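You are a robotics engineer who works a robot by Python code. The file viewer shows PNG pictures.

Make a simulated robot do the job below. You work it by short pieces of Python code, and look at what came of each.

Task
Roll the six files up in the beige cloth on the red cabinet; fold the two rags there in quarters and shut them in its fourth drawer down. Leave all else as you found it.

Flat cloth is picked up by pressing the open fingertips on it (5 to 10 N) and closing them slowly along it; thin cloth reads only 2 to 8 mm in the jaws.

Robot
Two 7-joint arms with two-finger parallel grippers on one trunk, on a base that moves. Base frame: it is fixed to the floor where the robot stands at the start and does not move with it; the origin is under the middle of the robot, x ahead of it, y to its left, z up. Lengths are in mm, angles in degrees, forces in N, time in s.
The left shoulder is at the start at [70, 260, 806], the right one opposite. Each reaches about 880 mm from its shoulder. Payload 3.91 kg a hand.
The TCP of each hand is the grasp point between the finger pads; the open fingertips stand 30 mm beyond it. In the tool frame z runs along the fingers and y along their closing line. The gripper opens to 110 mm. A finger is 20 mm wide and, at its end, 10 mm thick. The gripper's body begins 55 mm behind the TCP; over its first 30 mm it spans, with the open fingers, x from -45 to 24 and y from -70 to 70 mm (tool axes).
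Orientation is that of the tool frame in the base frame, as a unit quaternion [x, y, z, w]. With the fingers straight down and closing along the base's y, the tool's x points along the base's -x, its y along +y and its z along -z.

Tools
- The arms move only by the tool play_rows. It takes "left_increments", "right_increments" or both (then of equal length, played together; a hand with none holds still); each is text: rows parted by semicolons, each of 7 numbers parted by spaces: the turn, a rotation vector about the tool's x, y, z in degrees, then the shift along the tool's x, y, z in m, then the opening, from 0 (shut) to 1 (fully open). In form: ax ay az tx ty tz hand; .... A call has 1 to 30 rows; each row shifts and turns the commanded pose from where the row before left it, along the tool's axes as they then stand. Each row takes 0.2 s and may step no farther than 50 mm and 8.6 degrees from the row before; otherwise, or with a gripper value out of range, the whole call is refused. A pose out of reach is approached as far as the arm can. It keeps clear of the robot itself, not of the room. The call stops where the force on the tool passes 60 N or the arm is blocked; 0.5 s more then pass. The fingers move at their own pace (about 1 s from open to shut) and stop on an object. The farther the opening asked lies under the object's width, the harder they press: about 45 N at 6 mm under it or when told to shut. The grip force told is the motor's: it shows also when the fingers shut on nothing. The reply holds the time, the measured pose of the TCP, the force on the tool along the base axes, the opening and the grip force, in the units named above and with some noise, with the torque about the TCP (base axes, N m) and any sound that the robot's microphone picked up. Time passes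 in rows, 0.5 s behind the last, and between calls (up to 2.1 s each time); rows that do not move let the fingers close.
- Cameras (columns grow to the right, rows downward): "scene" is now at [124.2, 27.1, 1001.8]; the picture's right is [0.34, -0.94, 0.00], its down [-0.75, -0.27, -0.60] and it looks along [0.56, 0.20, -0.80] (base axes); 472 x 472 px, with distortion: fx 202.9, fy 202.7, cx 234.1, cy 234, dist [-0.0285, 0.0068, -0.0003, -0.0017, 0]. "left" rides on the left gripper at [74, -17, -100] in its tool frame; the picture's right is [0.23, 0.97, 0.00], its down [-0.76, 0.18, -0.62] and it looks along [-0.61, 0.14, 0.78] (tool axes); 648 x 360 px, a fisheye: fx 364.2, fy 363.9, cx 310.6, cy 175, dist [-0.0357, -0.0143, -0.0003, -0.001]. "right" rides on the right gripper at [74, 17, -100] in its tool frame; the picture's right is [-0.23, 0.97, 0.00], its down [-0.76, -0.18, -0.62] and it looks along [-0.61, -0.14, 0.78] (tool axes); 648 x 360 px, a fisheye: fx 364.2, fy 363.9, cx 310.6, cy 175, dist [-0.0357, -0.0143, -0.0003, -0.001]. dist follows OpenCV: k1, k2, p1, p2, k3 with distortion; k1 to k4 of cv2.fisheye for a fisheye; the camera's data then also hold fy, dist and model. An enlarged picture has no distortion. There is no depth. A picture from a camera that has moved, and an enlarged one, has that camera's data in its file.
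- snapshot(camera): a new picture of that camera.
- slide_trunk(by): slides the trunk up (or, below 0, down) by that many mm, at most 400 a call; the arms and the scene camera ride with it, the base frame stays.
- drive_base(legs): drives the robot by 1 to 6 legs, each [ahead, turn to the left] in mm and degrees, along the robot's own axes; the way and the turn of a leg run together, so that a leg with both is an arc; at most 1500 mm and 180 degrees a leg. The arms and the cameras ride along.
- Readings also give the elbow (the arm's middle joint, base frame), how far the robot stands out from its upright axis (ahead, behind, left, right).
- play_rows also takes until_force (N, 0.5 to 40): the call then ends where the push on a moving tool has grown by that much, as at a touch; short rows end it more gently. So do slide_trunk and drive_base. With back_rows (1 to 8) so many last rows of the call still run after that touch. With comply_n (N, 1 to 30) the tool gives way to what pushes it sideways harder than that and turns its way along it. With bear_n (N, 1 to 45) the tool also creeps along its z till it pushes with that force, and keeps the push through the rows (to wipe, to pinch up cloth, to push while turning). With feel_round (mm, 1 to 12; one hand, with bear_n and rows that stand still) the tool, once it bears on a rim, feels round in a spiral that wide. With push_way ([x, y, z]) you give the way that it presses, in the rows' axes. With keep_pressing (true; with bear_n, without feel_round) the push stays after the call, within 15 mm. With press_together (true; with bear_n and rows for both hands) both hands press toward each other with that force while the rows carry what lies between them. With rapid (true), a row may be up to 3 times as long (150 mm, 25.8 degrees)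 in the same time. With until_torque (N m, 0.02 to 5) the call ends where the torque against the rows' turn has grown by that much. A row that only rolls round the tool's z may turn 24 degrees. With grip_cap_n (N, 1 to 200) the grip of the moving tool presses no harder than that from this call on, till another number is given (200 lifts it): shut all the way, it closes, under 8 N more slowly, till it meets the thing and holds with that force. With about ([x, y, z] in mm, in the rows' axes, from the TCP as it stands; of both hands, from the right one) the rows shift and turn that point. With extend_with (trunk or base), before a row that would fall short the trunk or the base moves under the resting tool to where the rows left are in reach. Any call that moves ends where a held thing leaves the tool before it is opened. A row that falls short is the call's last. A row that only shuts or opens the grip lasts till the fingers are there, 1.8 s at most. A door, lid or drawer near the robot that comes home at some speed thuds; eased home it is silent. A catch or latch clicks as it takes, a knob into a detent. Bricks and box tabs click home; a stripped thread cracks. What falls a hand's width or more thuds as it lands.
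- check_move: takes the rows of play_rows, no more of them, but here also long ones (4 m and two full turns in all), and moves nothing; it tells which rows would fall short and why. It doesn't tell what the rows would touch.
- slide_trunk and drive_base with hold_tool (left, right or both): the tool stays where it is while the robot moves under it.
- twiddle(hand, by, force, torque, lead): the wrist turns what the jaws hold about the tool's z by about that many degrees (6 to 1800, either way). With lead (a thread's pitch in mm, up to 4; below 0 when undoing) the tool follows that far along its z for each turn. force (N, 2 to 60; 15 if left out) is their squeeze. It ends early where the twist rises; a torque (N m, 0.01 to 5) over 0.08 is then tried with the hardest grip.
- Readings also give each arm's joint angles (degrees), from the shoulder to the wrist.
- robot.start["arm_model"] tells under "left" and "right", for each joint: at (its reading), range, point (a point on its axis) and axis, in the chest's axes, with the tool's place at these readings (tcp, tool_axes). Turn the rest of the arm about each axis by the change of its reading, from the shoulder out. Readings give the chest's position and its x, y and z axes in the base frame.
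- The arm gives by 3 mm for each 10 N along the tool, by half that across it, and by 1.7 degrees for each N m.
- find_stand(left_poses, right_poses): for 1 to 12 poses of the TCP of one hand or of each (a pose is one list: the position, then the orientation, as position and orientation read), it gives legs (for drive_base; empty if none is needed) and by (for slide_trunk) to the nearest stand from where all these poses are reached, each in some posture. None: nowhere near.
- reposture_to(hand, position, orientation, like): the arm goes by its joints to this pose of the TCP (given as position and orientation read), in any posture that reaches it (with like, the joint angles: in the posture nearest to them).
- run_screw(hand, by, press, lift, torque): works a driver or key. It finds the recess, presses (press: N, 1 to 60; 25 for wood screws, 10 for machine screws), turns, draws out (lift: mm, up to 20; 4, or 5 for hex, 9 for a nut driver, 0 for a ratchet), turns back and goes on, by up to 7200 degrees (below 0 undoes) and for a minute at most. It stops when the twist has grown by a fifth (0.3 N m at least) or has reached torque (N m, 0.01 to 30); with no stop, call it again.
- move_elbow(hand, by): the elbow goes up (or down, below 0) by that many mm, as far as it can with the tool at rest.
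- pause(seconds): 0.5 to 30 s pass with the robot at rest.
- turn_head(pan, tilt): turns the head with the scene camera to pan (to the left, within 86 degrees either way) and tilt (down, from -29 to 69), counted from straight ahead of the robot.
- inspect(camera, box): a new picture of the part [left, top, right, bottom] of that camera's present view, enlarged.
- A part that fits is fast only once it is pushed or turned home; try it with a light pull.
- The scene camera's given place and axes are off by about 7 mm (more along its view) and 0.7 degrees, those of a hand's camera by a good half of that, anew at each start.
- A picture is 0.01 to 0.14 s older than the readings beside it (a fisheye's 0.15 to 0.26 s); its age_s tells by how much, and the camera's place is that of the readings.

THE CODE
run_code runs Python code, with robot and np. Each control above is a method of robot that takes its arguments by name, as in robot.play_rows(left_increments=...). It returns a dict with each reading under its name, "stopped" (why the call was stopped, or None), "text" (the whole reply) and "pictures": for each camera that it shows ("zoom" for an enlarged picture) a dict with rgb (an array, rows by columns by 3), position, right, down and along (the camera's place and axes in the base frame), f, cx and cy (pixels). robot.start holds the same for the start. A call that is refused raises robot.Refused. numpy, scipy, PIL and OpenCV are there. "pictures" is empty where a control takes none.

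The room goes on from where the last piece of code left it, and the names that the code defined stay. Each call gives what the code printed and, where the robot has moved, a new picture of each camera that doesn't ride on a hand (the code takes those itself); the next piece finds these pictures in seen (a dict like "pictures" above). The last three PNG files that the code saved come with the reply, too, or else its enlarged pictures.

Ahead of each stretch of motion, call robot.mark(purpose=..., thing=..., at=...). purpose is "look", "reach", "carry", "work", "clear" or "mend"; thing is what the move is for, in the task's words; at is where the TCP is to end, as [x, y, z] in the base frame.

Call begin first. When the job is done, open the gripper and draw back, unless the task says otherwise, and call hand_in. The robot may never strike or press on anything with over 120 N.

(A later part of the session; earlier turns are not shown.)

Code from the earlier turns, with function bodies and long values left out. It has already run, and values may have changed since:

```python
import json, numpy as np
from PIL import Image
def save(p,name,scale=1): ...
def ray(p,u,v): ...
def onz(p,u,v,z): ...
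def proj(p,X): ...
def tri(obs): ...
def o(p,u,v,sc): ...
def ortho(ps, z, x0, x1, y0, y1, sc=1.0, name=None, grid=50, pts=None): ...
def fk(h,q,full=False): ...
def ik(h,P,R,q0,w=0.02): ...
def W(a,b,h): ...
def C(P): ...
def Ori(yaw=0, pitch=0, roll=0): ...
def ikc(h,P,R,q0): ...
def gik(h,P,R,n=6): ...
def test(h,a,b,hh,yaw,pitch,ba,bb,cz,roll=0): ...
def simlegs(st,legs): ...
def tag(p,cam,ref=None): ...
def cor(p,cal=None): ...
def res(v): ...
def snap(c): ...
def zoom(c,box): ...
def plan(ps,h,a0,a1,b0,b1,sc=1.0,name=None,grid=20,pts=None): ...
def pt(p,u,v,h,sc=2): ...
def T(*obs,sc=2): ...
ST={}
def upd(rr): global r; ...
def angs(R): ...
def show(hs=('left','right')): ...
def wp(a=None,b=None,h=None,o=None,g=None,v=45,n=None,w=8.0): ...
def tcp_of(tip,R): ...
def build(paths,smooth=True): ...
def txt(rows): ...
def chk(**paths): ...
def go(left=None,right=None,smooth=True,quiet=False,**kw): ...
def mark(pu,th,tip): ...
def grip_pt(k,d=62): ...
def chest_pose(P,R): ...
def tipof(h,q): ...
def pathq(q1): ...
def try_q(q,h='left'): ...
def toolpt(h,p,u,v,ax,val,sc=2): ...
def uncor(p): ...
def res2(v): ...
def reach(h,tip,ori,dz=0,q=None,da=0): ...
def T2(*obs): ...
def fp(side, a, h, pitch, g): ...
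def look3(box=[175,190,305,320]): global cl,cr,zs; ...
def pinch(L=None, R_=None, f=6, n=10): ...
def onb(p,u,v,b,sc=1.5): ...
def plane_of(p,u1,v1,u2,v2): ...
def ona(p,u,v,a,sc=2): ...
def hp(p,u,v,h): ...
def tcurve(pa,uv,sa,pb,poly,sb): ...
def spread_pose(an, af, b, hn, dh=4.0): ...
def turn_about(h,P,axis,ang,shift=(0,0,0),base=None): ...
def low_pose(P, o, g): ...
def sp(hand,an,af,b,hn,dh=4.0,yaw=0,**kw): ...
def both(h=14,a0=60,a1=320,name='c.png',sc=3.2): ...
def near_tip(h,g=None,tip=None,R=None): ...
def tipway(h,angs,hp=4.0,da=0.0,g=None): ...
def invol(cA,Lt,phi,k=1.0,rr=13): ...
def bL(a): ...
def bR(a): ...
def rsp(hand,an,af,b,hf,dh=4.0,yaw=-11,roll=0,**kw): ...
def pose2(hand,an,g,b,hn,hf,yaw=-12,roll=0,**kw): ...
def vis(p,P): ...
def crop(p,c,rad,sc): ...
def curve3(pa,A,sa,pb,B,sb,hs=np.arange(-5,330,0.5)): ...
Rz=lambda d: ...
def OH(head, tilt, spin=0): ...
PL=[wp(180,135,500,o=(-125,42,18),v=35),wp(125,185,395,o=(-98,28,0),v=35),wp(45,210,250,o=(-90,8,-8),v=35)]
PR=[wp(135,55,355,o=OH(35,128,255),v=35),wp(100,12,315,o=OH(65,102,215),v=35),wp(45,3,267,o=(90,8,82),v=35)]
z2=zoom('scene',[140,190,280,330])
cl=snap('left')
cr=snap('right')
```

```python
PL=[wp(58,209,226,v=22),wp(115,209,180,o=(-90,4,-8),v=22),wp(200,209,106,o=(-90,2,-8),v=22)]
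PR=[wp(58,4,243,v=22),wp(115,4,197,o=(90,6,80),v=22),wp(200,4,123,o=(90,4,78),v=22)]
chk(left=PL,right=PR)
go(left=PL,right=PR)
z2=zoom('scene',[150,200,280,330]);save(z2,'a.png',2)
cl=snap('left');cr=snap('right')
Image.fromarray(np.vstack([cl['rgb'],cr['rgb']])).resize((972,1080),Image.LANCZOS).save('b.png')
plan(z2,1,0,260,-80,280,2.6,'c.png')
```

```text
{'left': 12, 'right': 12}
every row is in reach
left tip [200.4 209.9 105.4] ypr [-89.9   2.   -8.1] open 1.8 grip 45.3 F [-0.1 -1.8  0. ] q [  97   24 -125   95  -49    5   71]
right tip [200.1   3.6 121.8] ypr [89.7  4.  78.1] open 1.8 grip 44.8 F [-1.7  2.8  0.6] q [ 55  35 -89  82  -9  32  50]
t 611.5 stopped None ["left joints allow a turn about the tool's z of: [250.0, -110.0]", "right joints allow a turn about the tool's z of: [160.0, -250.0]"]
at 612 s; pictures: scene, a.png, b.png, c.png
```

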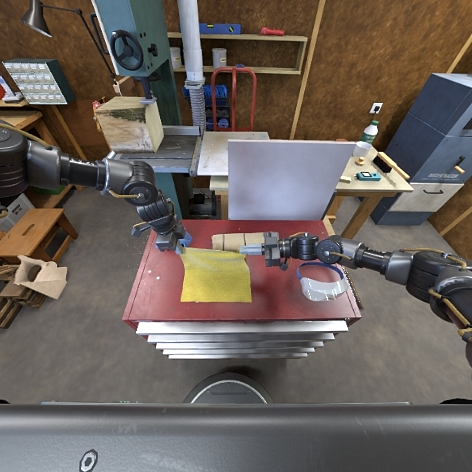

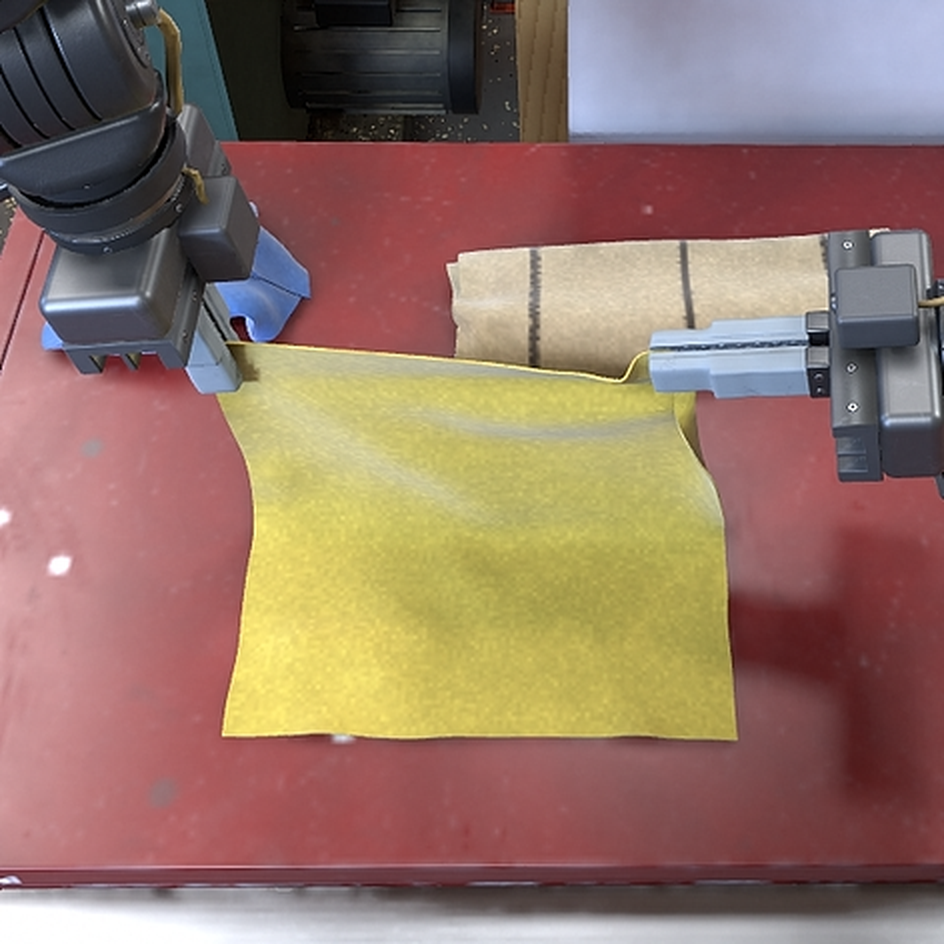

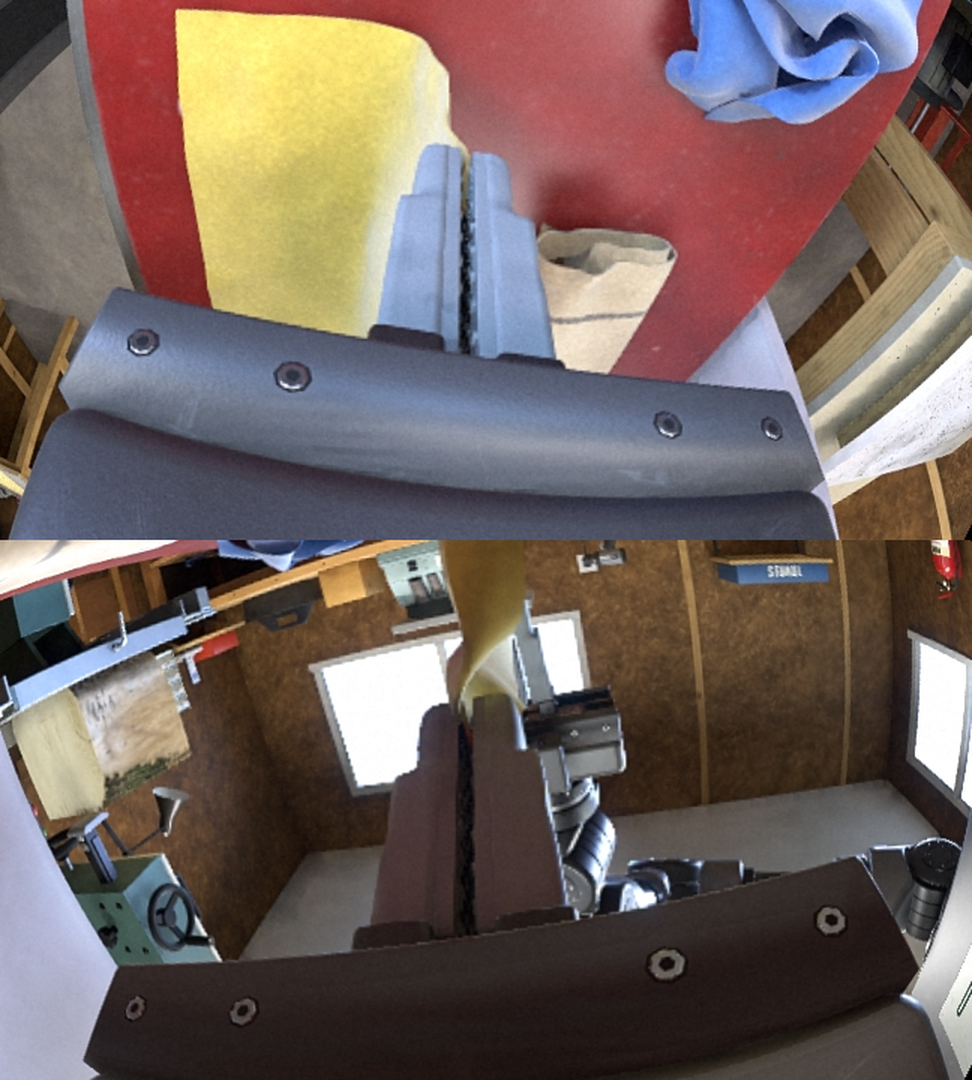

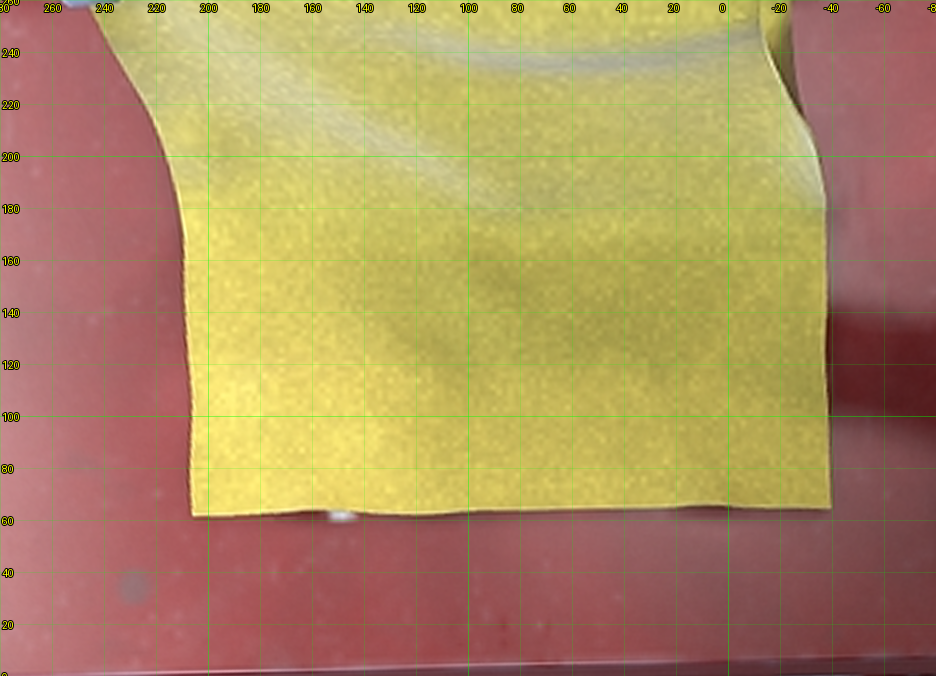

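```python
print(pt(cl,177,9,1,1.5))
PL=[wp(165,204,100,o=(-90,12,-6),v=22),wp(125,200,72,o=(-90,28,-3),v=22),wp(96,197,36,o=(-90,40,0),v=22)]
PR=[wp(160,-3,112,o=OH(92,68,205),v=22),wp(112,-11,80,o=OH(98,56,235),v=22),wp(79,-18,38,o=OH(103,47,262),v=22)]
chk(left=PL,right=PR)
go(left=PL,right=PR)
z2=zoom('scene',[150,220,280,330]);save(z2,'a.png',2)
cl=snap('left');cr=snap('right')
Image.fromarray(np.vstack([cl['rgb'],cr['rgb']])).resize((972,1080),Image.LANCZOS).save('b.png')
plan(z2,1,0,260,-80,280,2.6,'c.png')
```

```text
[ 65.6 206.5   1. ]
{'left': 13, 'right': 13}
every row is in reach
left tip [ 95.1 196.6  36.6] ypr [-90.1  40.    0.4] open 1.8 grip 44.8 F [-0.1 -1.6  0.2] q [  81   -4 -146  122  -84  -66  149]
right tip [ 78.5 -19.1  38.5] ypr [-179.2   -9.6   46.3] open 1.8 grip 44.7 F [-1.4  2.  -0.1] q [  76   30 -123   98  -15   12  -31]
t 614.9 stopped None ["left joints allow a turn about the tool's z of: [320.0, -20.0]", "right joints allow a turn about the tool's z of: [220.0, -150.0]"]
at 615 s; pictures: scene, a.png, b.png, c.png
```

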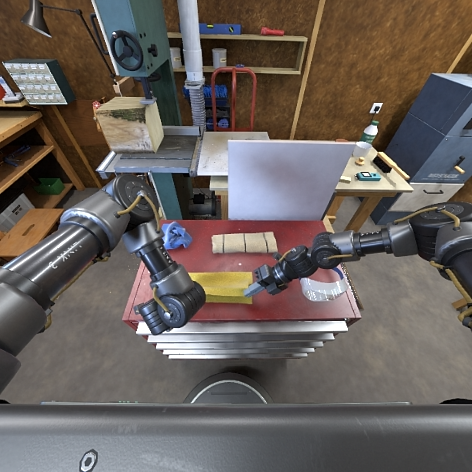

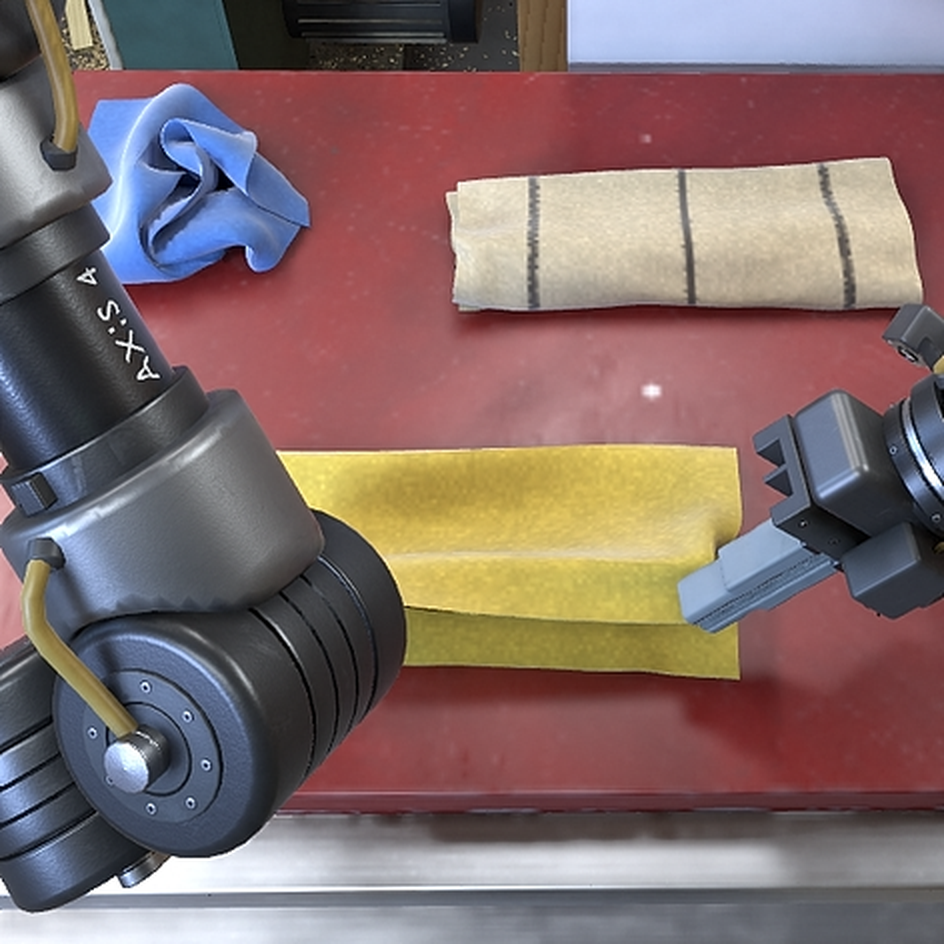

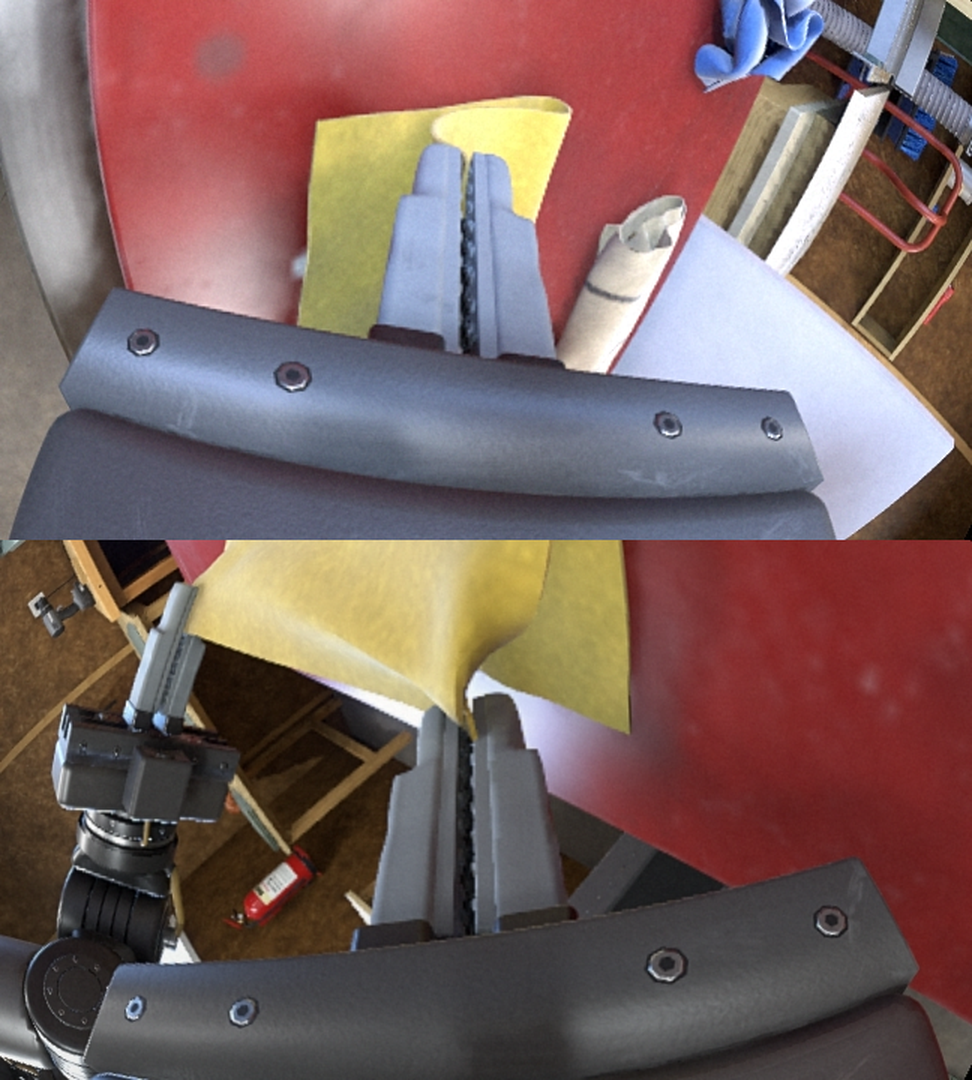

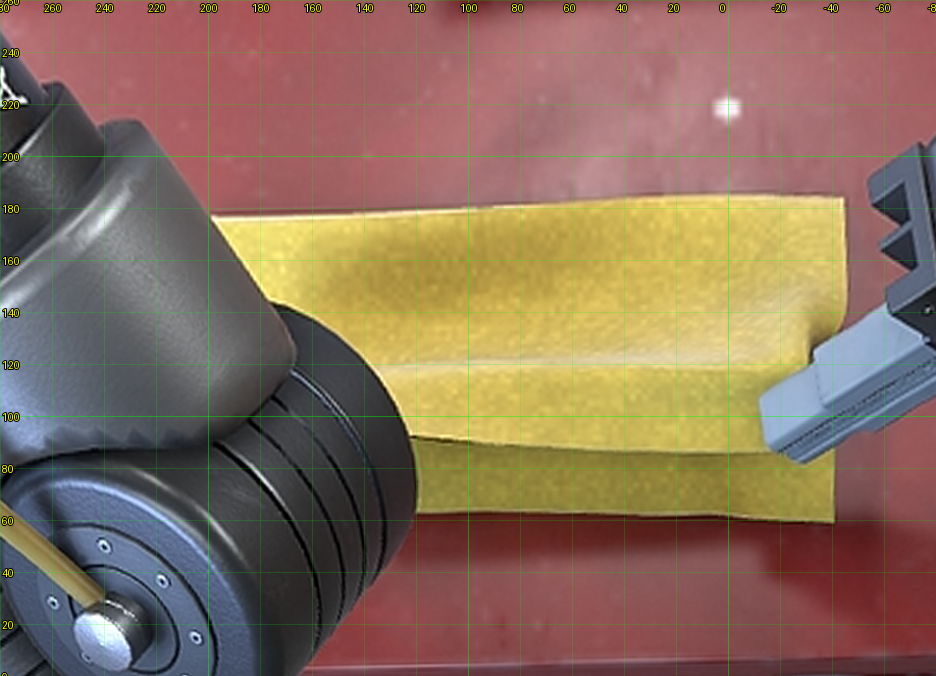

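```python
zl=zoom('left',[195,20,405,130]);save(zl,'a.png',1.5)
zr=zoom('right',[250,0,440,140]);save(zr,'b.png',1.5)
```

```text
at 616 s; pictures: a.png, b.png
```

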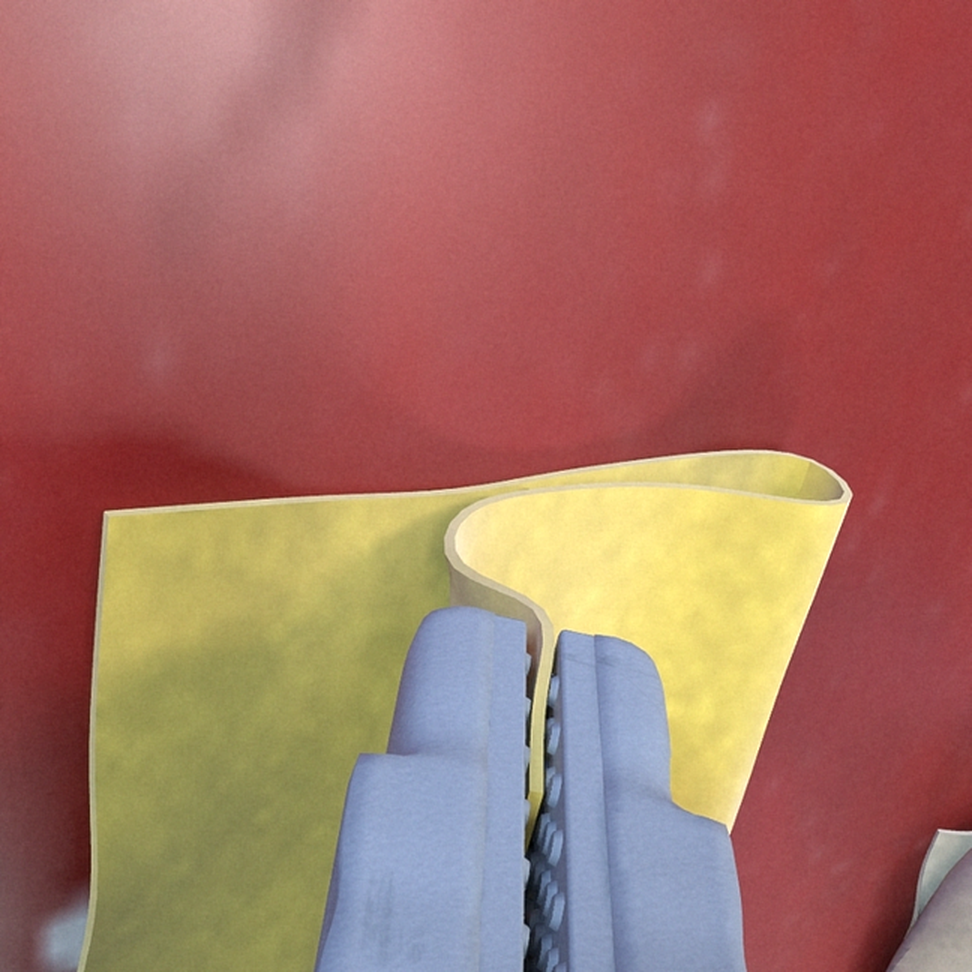

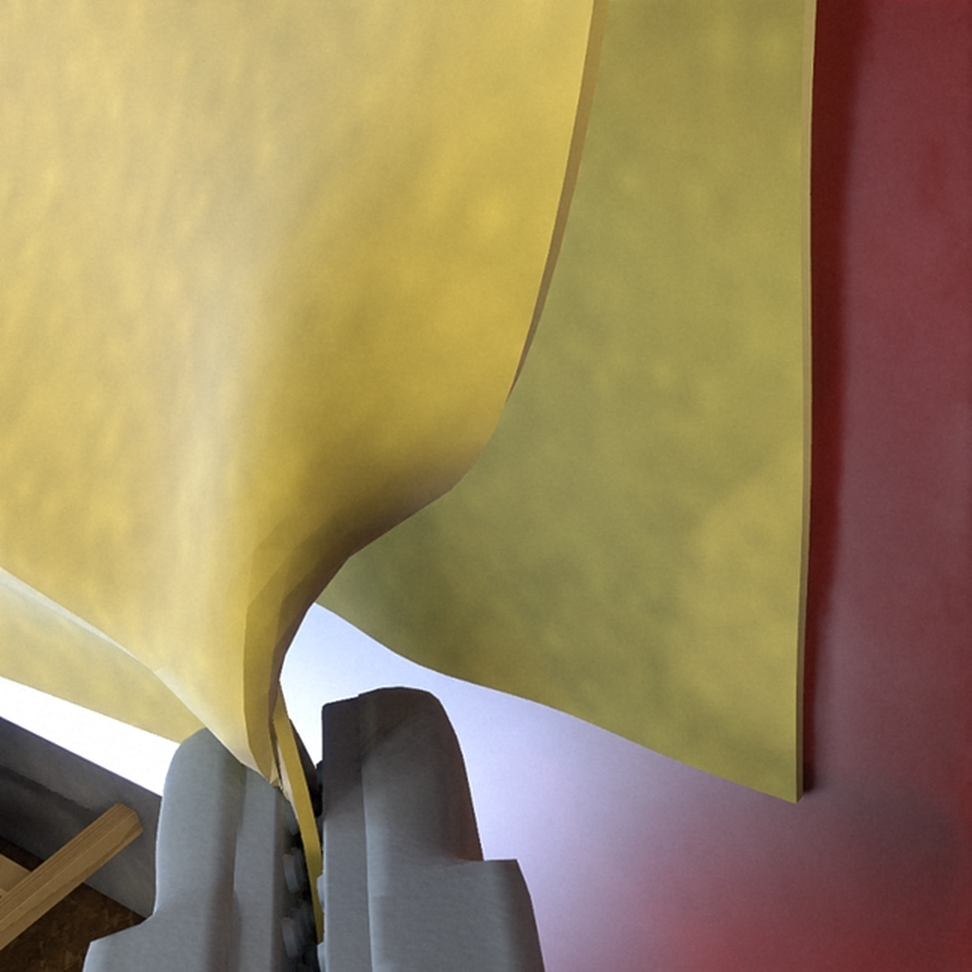

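```python
E=[(105,513),(270,500),(440,491),(520,479),(640,463),(750,451),(800,458),(835,476),(850,493),(835,503),(780,497),(700,488),(600,483),(520,489),(475,505),(451,535),(455,562),(490,585),(530,603),(548,630),(540,700),(536,795)]
Pp=np.array([onb(zl,u,v,206.5,1.5) for u,v in E]);sl=np.r_[0,np.cumsum(np.linalg.norm(np.diff(Pp,axis=0),axis=1))]
for p_,s_ in zip(Pp,sl):print(p_.round(0),round(s_))
print(pt(zr,798,801,1.5,1.5))
```

```text
[ 68. 206.   2.] 0
[ 87. 206.   3.] 18
[108. 206.   5.] 40
[121. 206.   4.] 52
[142. 206.   3.] 73
[163. 206.   3.] 94
[170. 206.   6.] 102
[170. 206.  12.] 108
[168. 206.  17.] 113
[163. 206.  19.] 119
[155. 206.  16.] 127
[145. 206.  11.] 138
[131. 206.   7.] 153
[119. 206.   7.] 165
[110. 206.   9.] 174
[102. 206.  15.] 184
[ 99. 206.  20.] 190
[ 99. 206.  25.] 195
[101. 206.  30.] 200
[ 99. 206.  35.] 206
[ 90. 206.  45.] 220
[ 79. 206.  58.] 236
[ 61.  -41.5   1.5]
at 616 s; pictures: none, as the robot has not moved
```

```python
PL=[wp(125,197,66,v=20),wp(150,197,88,o=(-90,33,0),v=20),wp(168,197,86,v=20),wp(130,197,48,o=(-90,36,0),v=20),wp(104,197,22,o=(-90,40,0),v=20)]
PR=[wp(105,-16,63,v=20),wp(125,-15,83,v=20),wp(134,-14,88,v=20),wp(103,-17,58,v=20),wp(78,-19,30,o=OH(104,45,268),v=20)]
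chk(left=PL,right=PR)
go(left=PL,right=PR)
z2=zoom('scene',[150,220,280,330]);plan(z2,1,0,260,-80,280,2.6,'c.png')
zl=zoom('left',[195,20,405,130]);save(zl,'a.png',1.5)
zr=zoom('right',[250,0,440,140]);save(zr,'b.png',1.5)
```

```text
{'left': 11, 'right': 11}
every row is in reach
left tip [103.2 197.5  22. ] ypr [-89.9  40.    0.2] open 1.8 grip 45.2 F [-0.2 -1.5  0.4] q [  77    6 -136  118  -81  -69  131]
right tip [ 77.8 -18.3  30. ] ypr [-171.8   -9.7   43.9] open 1.8 grip 45.4 F [-1.2  1.9  0. ] q [  77   29 -125   98  -15   11  -36]
t 618.5 stopped None ["left joints allow a turn about the tool's z of: [300.0, -50.0]", "right joints allow a turn about the tool's z of: [220.0, -140.0]"]
at 619 s; pictures: scene, c.png, a.png, b.png
```

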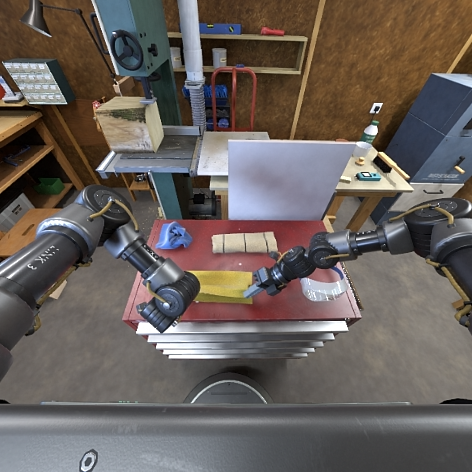

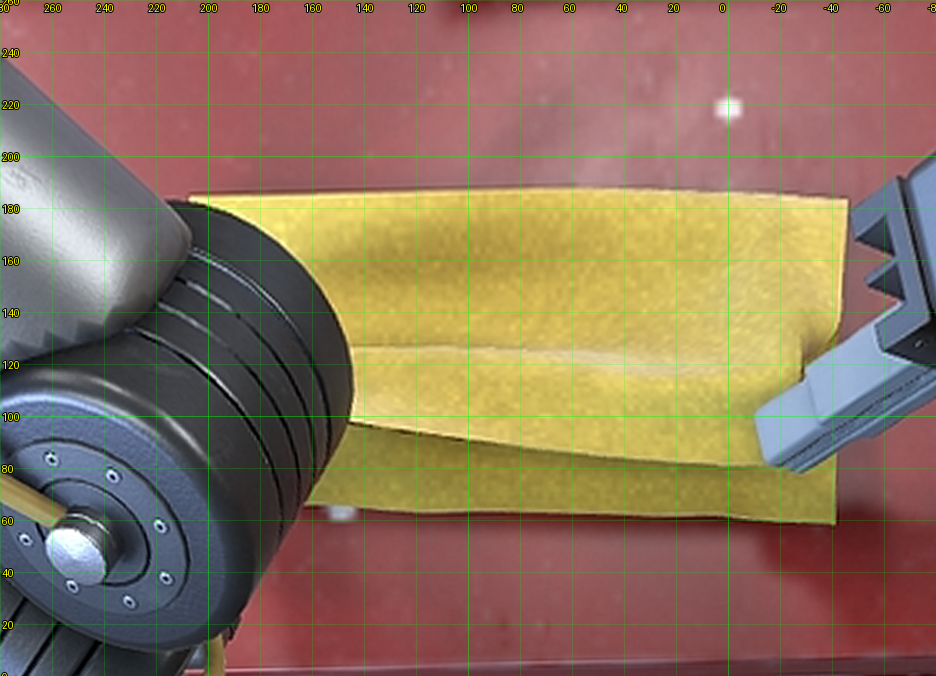

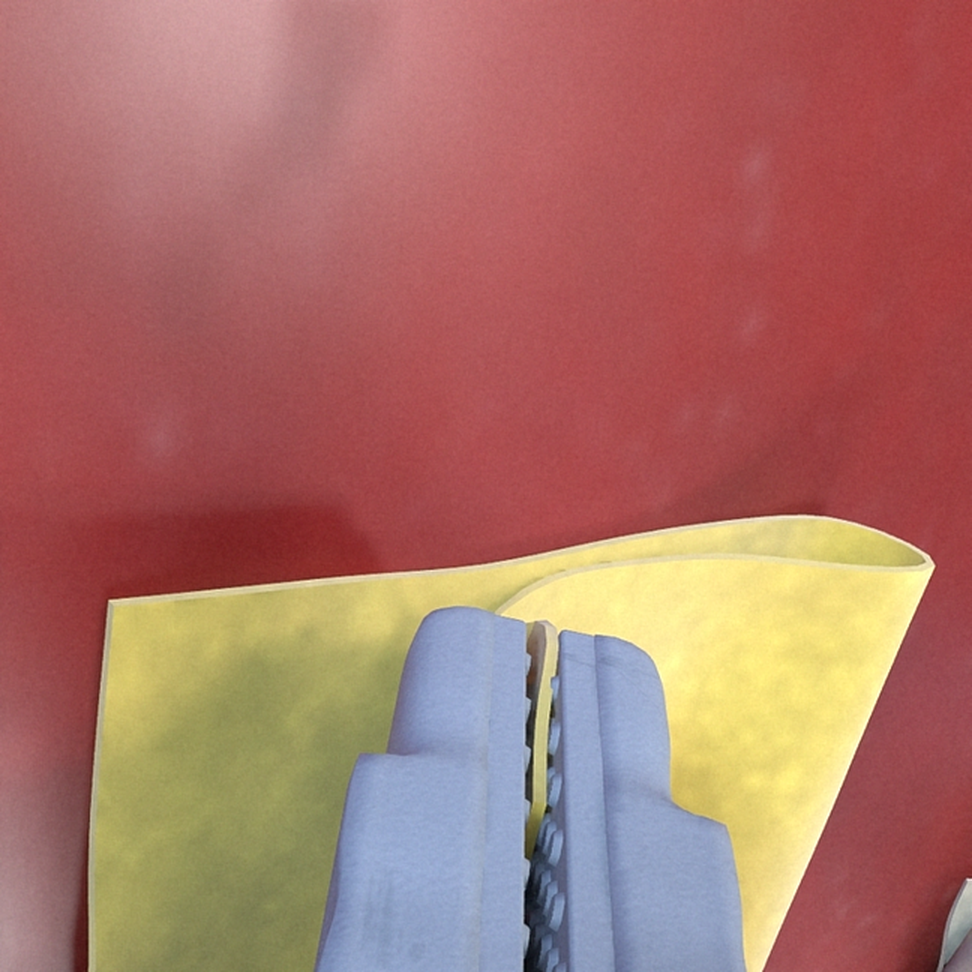

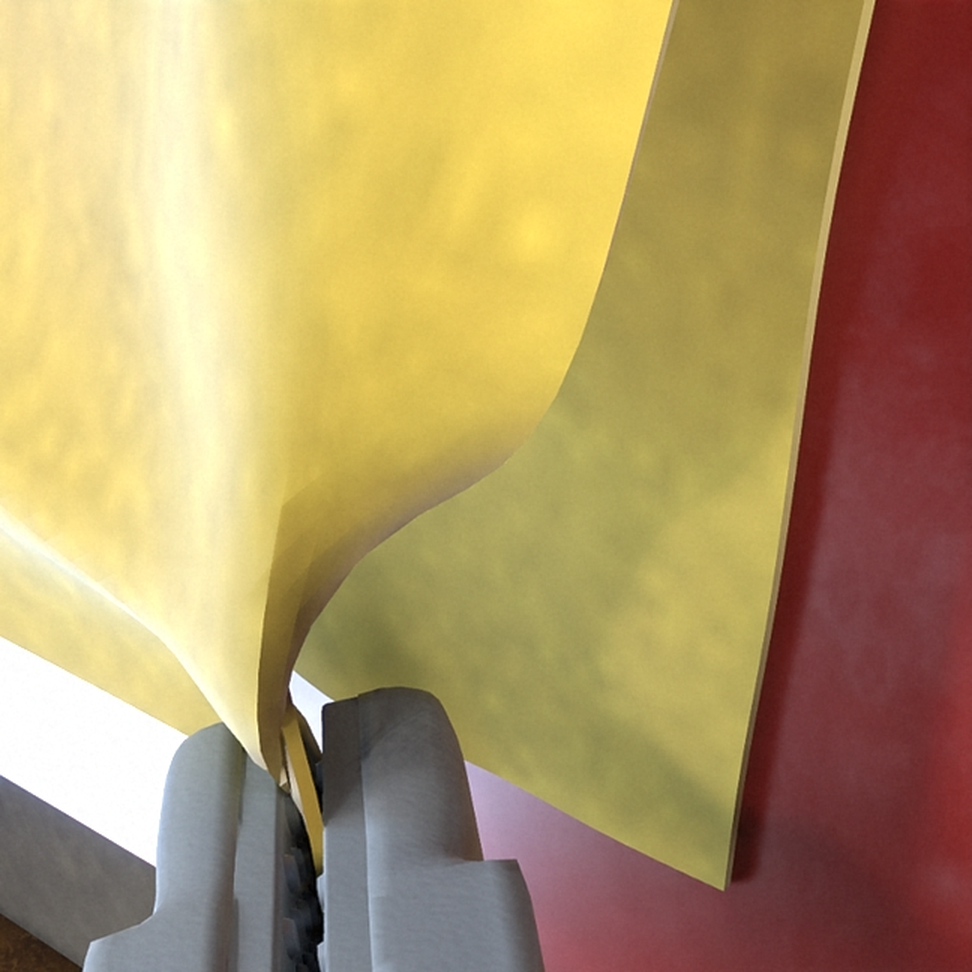

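```python
print(pt(zl,108,601,2,1.5),pt(zr,726,889,2,1.5))
PL=[wp(94,197,13,v=10),wp(97,197,18,g=16,n=2),wp(n=1),wp(66,199,24,g=22,v=14),wp(55,215,70,o=(-90,22,-8),g=30,v=30)]
PR=[wp(66,-22,14,v=10),wp(66,-19,19,g=16,n=2),wp(n=1),wp(70,-45,25,g=22,v=14),wp(80,-60,70,o=OH(100,30,268),g=40,v=30)]
chk(left=PL,right=PR)
go(left=PL,right=PR)
z2=zoom('scene',[150,220,280,330]);plan(z2,3,0,260,-80,280,2.6,'c.png')
cl=snap('left');cr=snap('right')
Image.fromarray(np.vstack([cl['rgb'],cr['rgb']])).resize((972,1080),Image.LANCZOS).save('b.png')
```

```text
[ 70.2 205.1   2. ] [ 61.2 -42.9   2. ]
{'left': 12, 'right': 12}
left hand would fall short: row 8, 9 (row 8: joint 3, 5 at its end (1 is at the shoulder); short by 10.0 mm and 0.0 degrees; another posture of the arm reaches the last pose; with extend_with the robot looks for a place from which the rows are in reach)
left tip [ 87.5 197.6  19.9] ypr [-90.1  39.7  -0.2] open 19.8 grip 0.1 F [-0.1  0.   0.3] q [  79   -4 -147  120  -84  -68  148]
right tip [ 68.1 -36.8  23.7] ypr [-172.    -9.8   44.2] open 19.8 grip 0.1 F [-1.3  0.9  0.2] q [  76   31 -126   99  -14   11  -38]
t 621.1 stopped None ['left hand out of reach, approached as far as the arm can: row 8 (row 8: joint 3, 5 at its end (1 is at the shoulder); short by 10.0 mm and 0.0 degrees)', "left joints allow a turn about the tool's z of: [320.0, -20.0]", "right joints allow a turn about the tool's z of: [230.0, -140.0]"]
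at 621 s; pictures: scene, c.png, b.png
```

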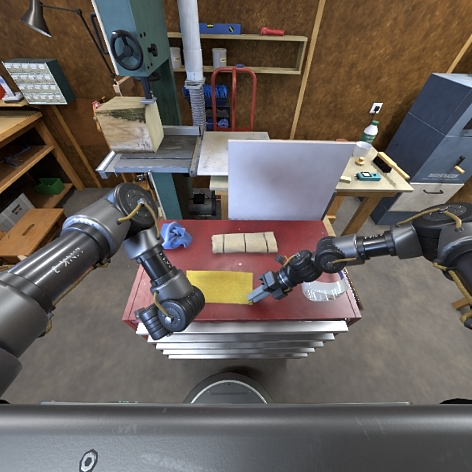

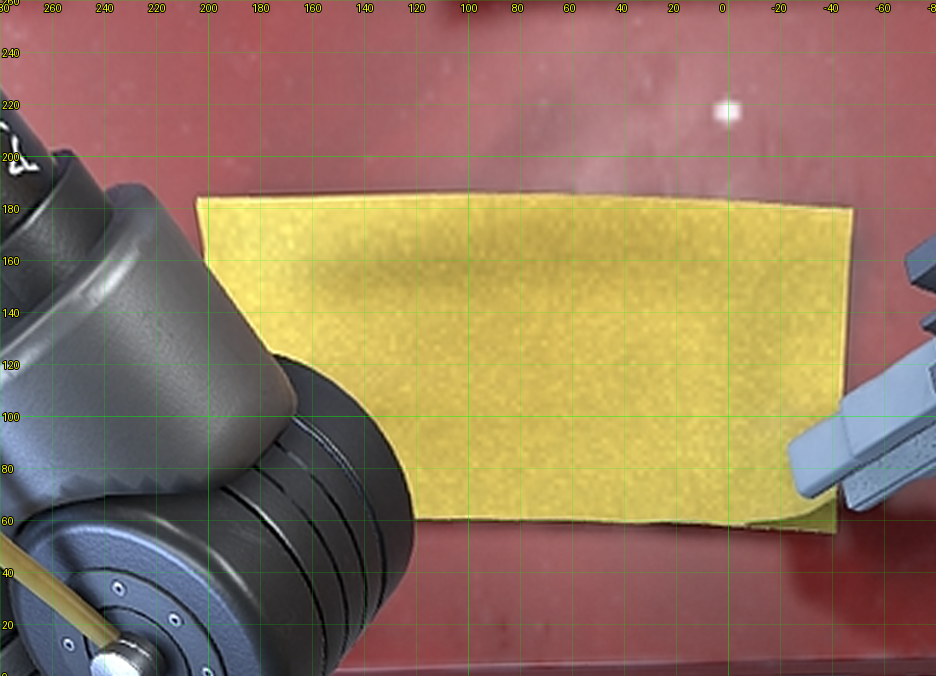

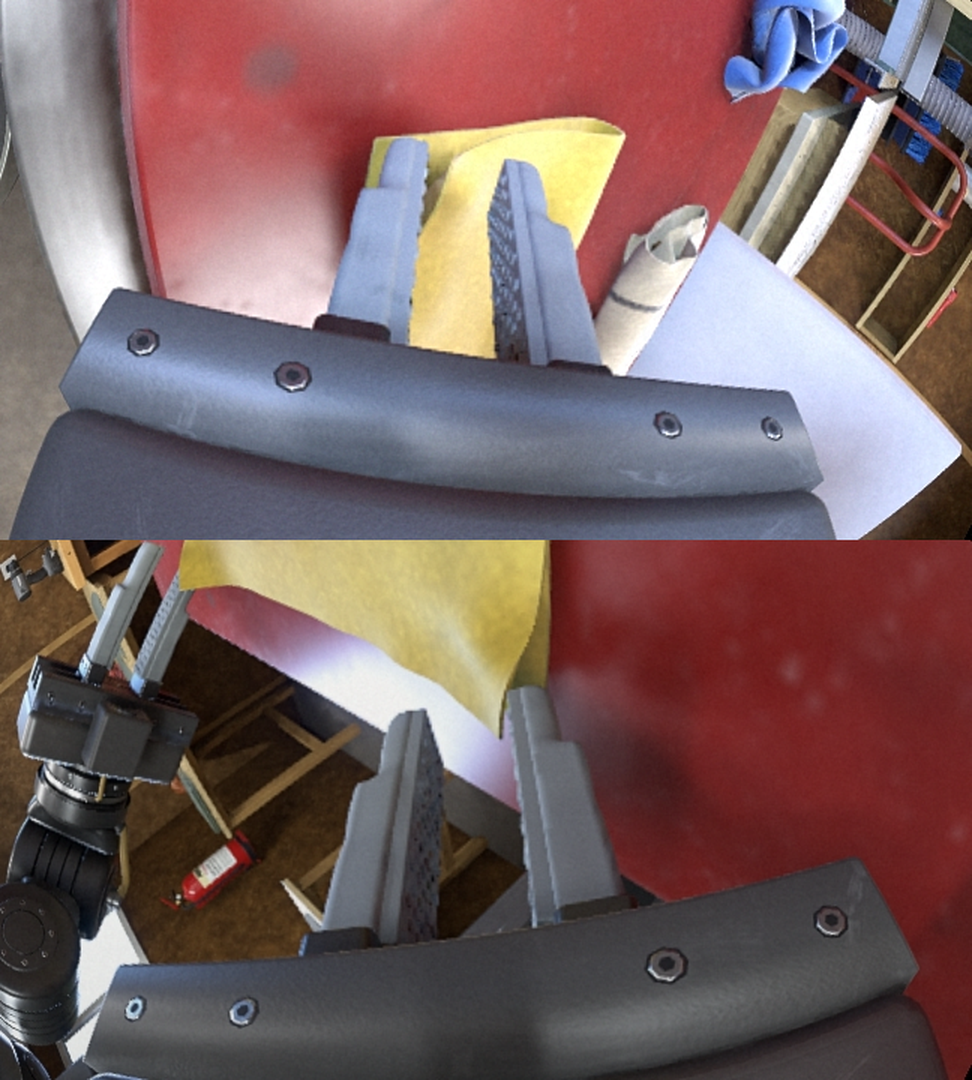

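```python
ST['left']['g']=20;ST['right']['g']=20
PL=[wp(88,226,23,o=(-90,37,-3),v=14),wp(110,255,70,o=(-90,25,-10),g=30,v=30),wp(215,262,150,o=(-90,12,-12),g=40,v=35)]
PR=[wp(71,-58,28,v=14),wp(85,-55,75,o=OH(100,30,268),g=40,v=30),wp(128,78,70,o=(180,0,3),g=50,v=35)]
chk(left=PL,right=PR)
```

```text
{'left': 11, 'right': 11}
every row is in reach
at 621 s; pictures: scene
```

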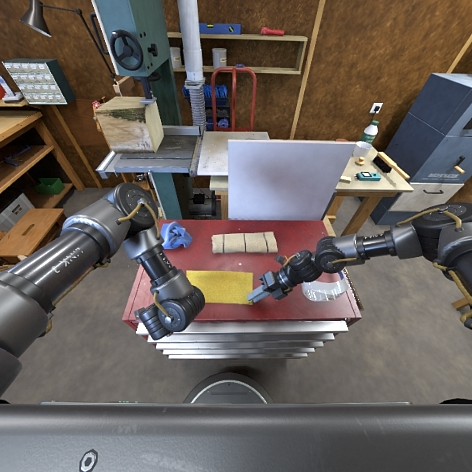

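```python
mark('reach','yellow rag',(128,78,5))
go(left=PL,right=PR)
z2=zoom('scene',[150,220,280,330]);save(z2,'a.png',2);plan(z2,3,0,260,-80,280,2.6,'c.png')
cl=snap('left');cr=snap('right')
Image.fromarray(np.vstack([cl['rgb'],cr['rgb']])).resize((972,1080),Image.LANCZOS).save('b.png')
```

```text
left tip [214.1 261.7 150.8] ypr [-89.6  11.7 -12.1] open 40.6 grip 0.1 F [ 0.3 -0.   0.1] q [ 101   37 -122  104  -48   -3   66]
right tip [128.   78.1  68.7] ypr [179.8   0.4   2.8] open 51.0 grip 0.0 F [-0.9  0.9  0. ] q [  91  -10 -121   83  -56    4    4]
t 624.2 stopped None ["left joints allow a turn about the tool's z of: [240.0, -110.0]", "right joints allow a turn about the tool's z of: [180.0, -190.0]"]
at 624 s; pictures: scene, a.png, c.png, b.png
```

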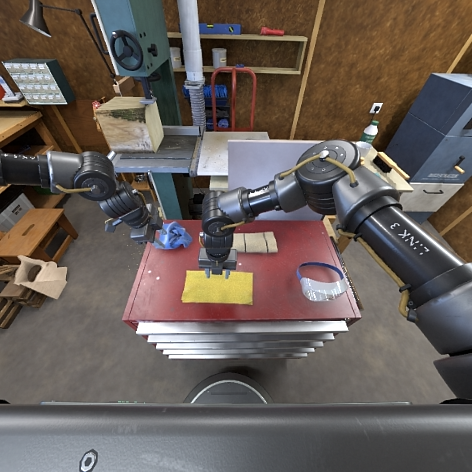

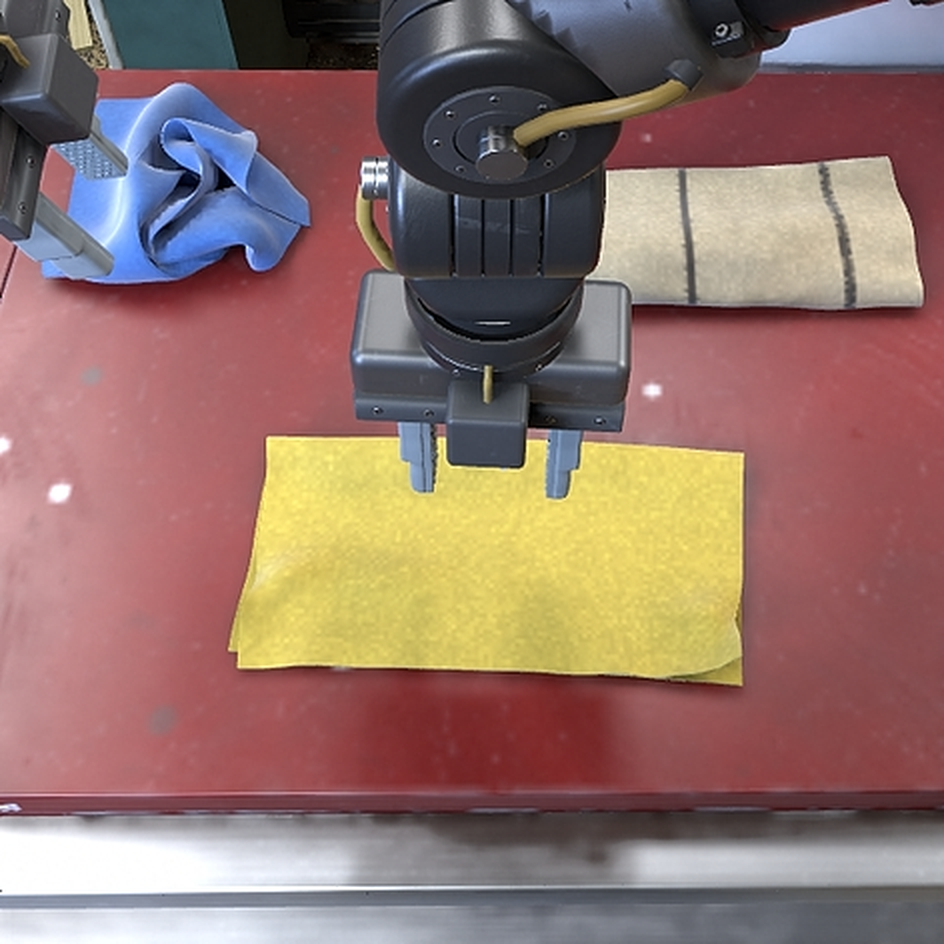

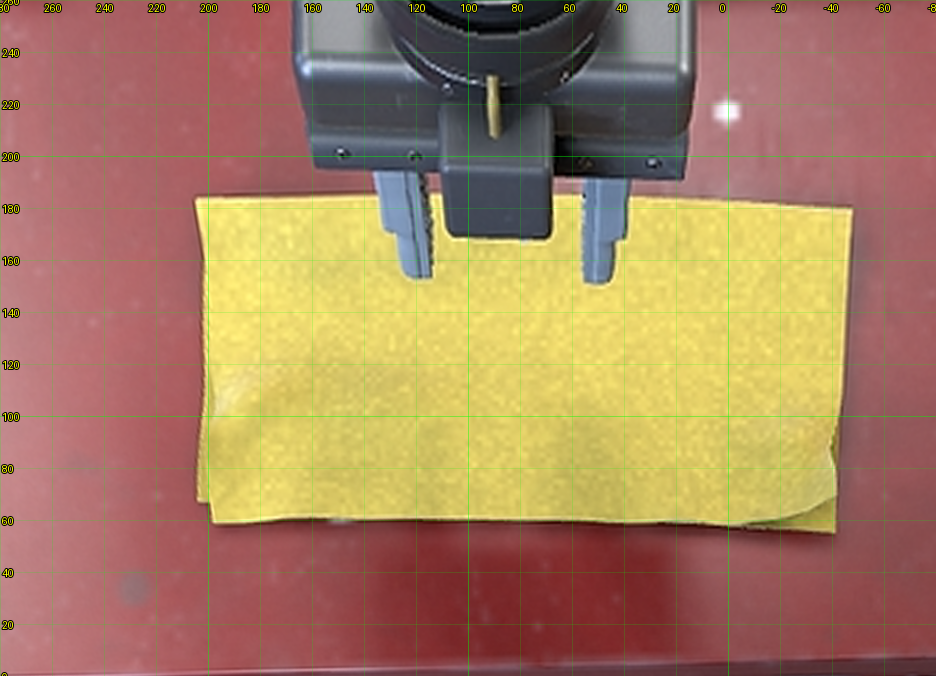

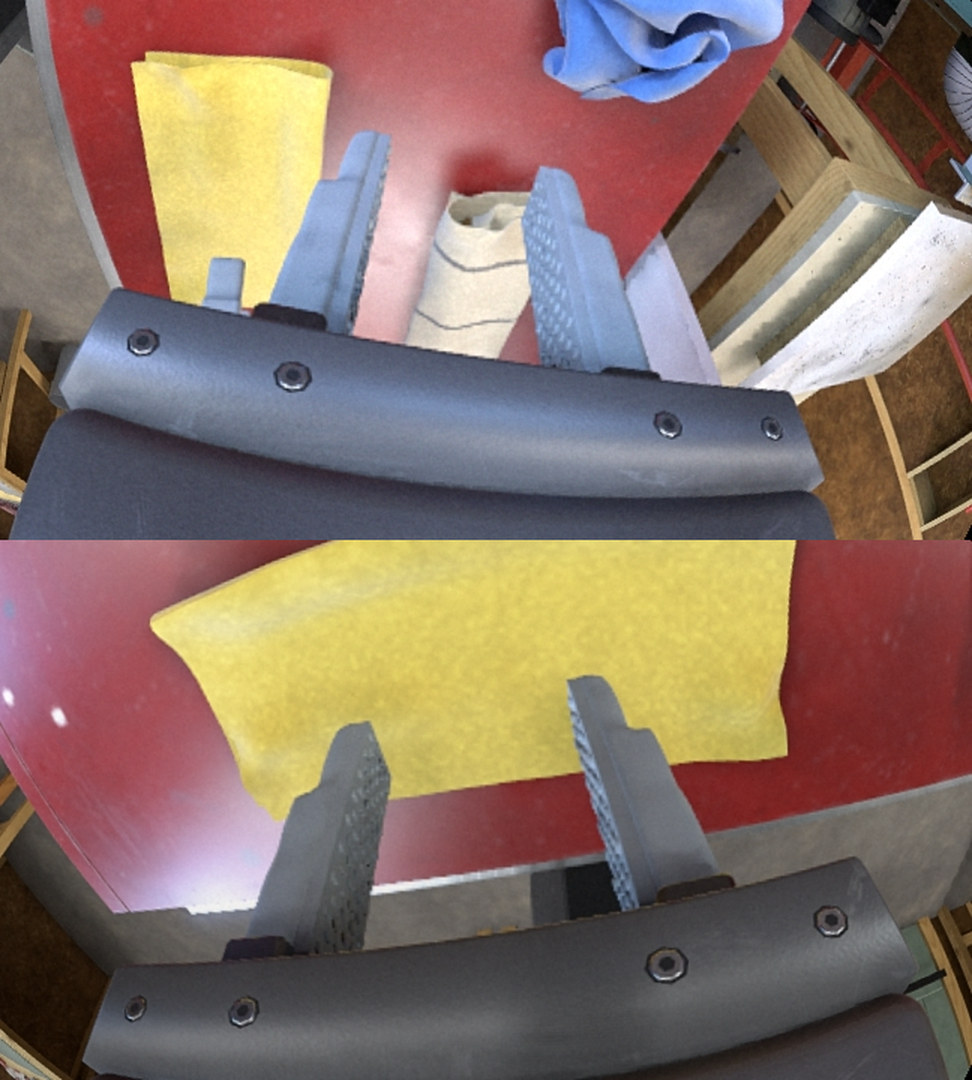

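```python
go(right=[wp(128,79,14,o=(178.6,0,0),g=50,v=25),wp(128,79,5,n=1)],quiet=True)
go(right=[wp(n=2),wp(g=0,n=10),wp(n=2)],bear_n=6)
z2=zoom('scene',[150,220,280,330]);save(z2,'a.png',2)
cl=snap('left');cr=snap('right')
Image.fromarray(np.vstack([cl['rgb'],cr['rgb']])).resize((972,1080),Image.LANCZOS).save('b.png')
```

```text
right tip [128.   78.8   2.2] ypr [178.6  -0.3   0. ] open 2.4 grip 11.1 F [-1.3 -0.2  7.5] q [  82  -14 -124   70  -58    3   -1]
t 634.5 stopped None ["right joints allow a turn about the tool's z of: [190.0, -180.0]"]
at 635 s; pictures: scene, a.png, b.png
```

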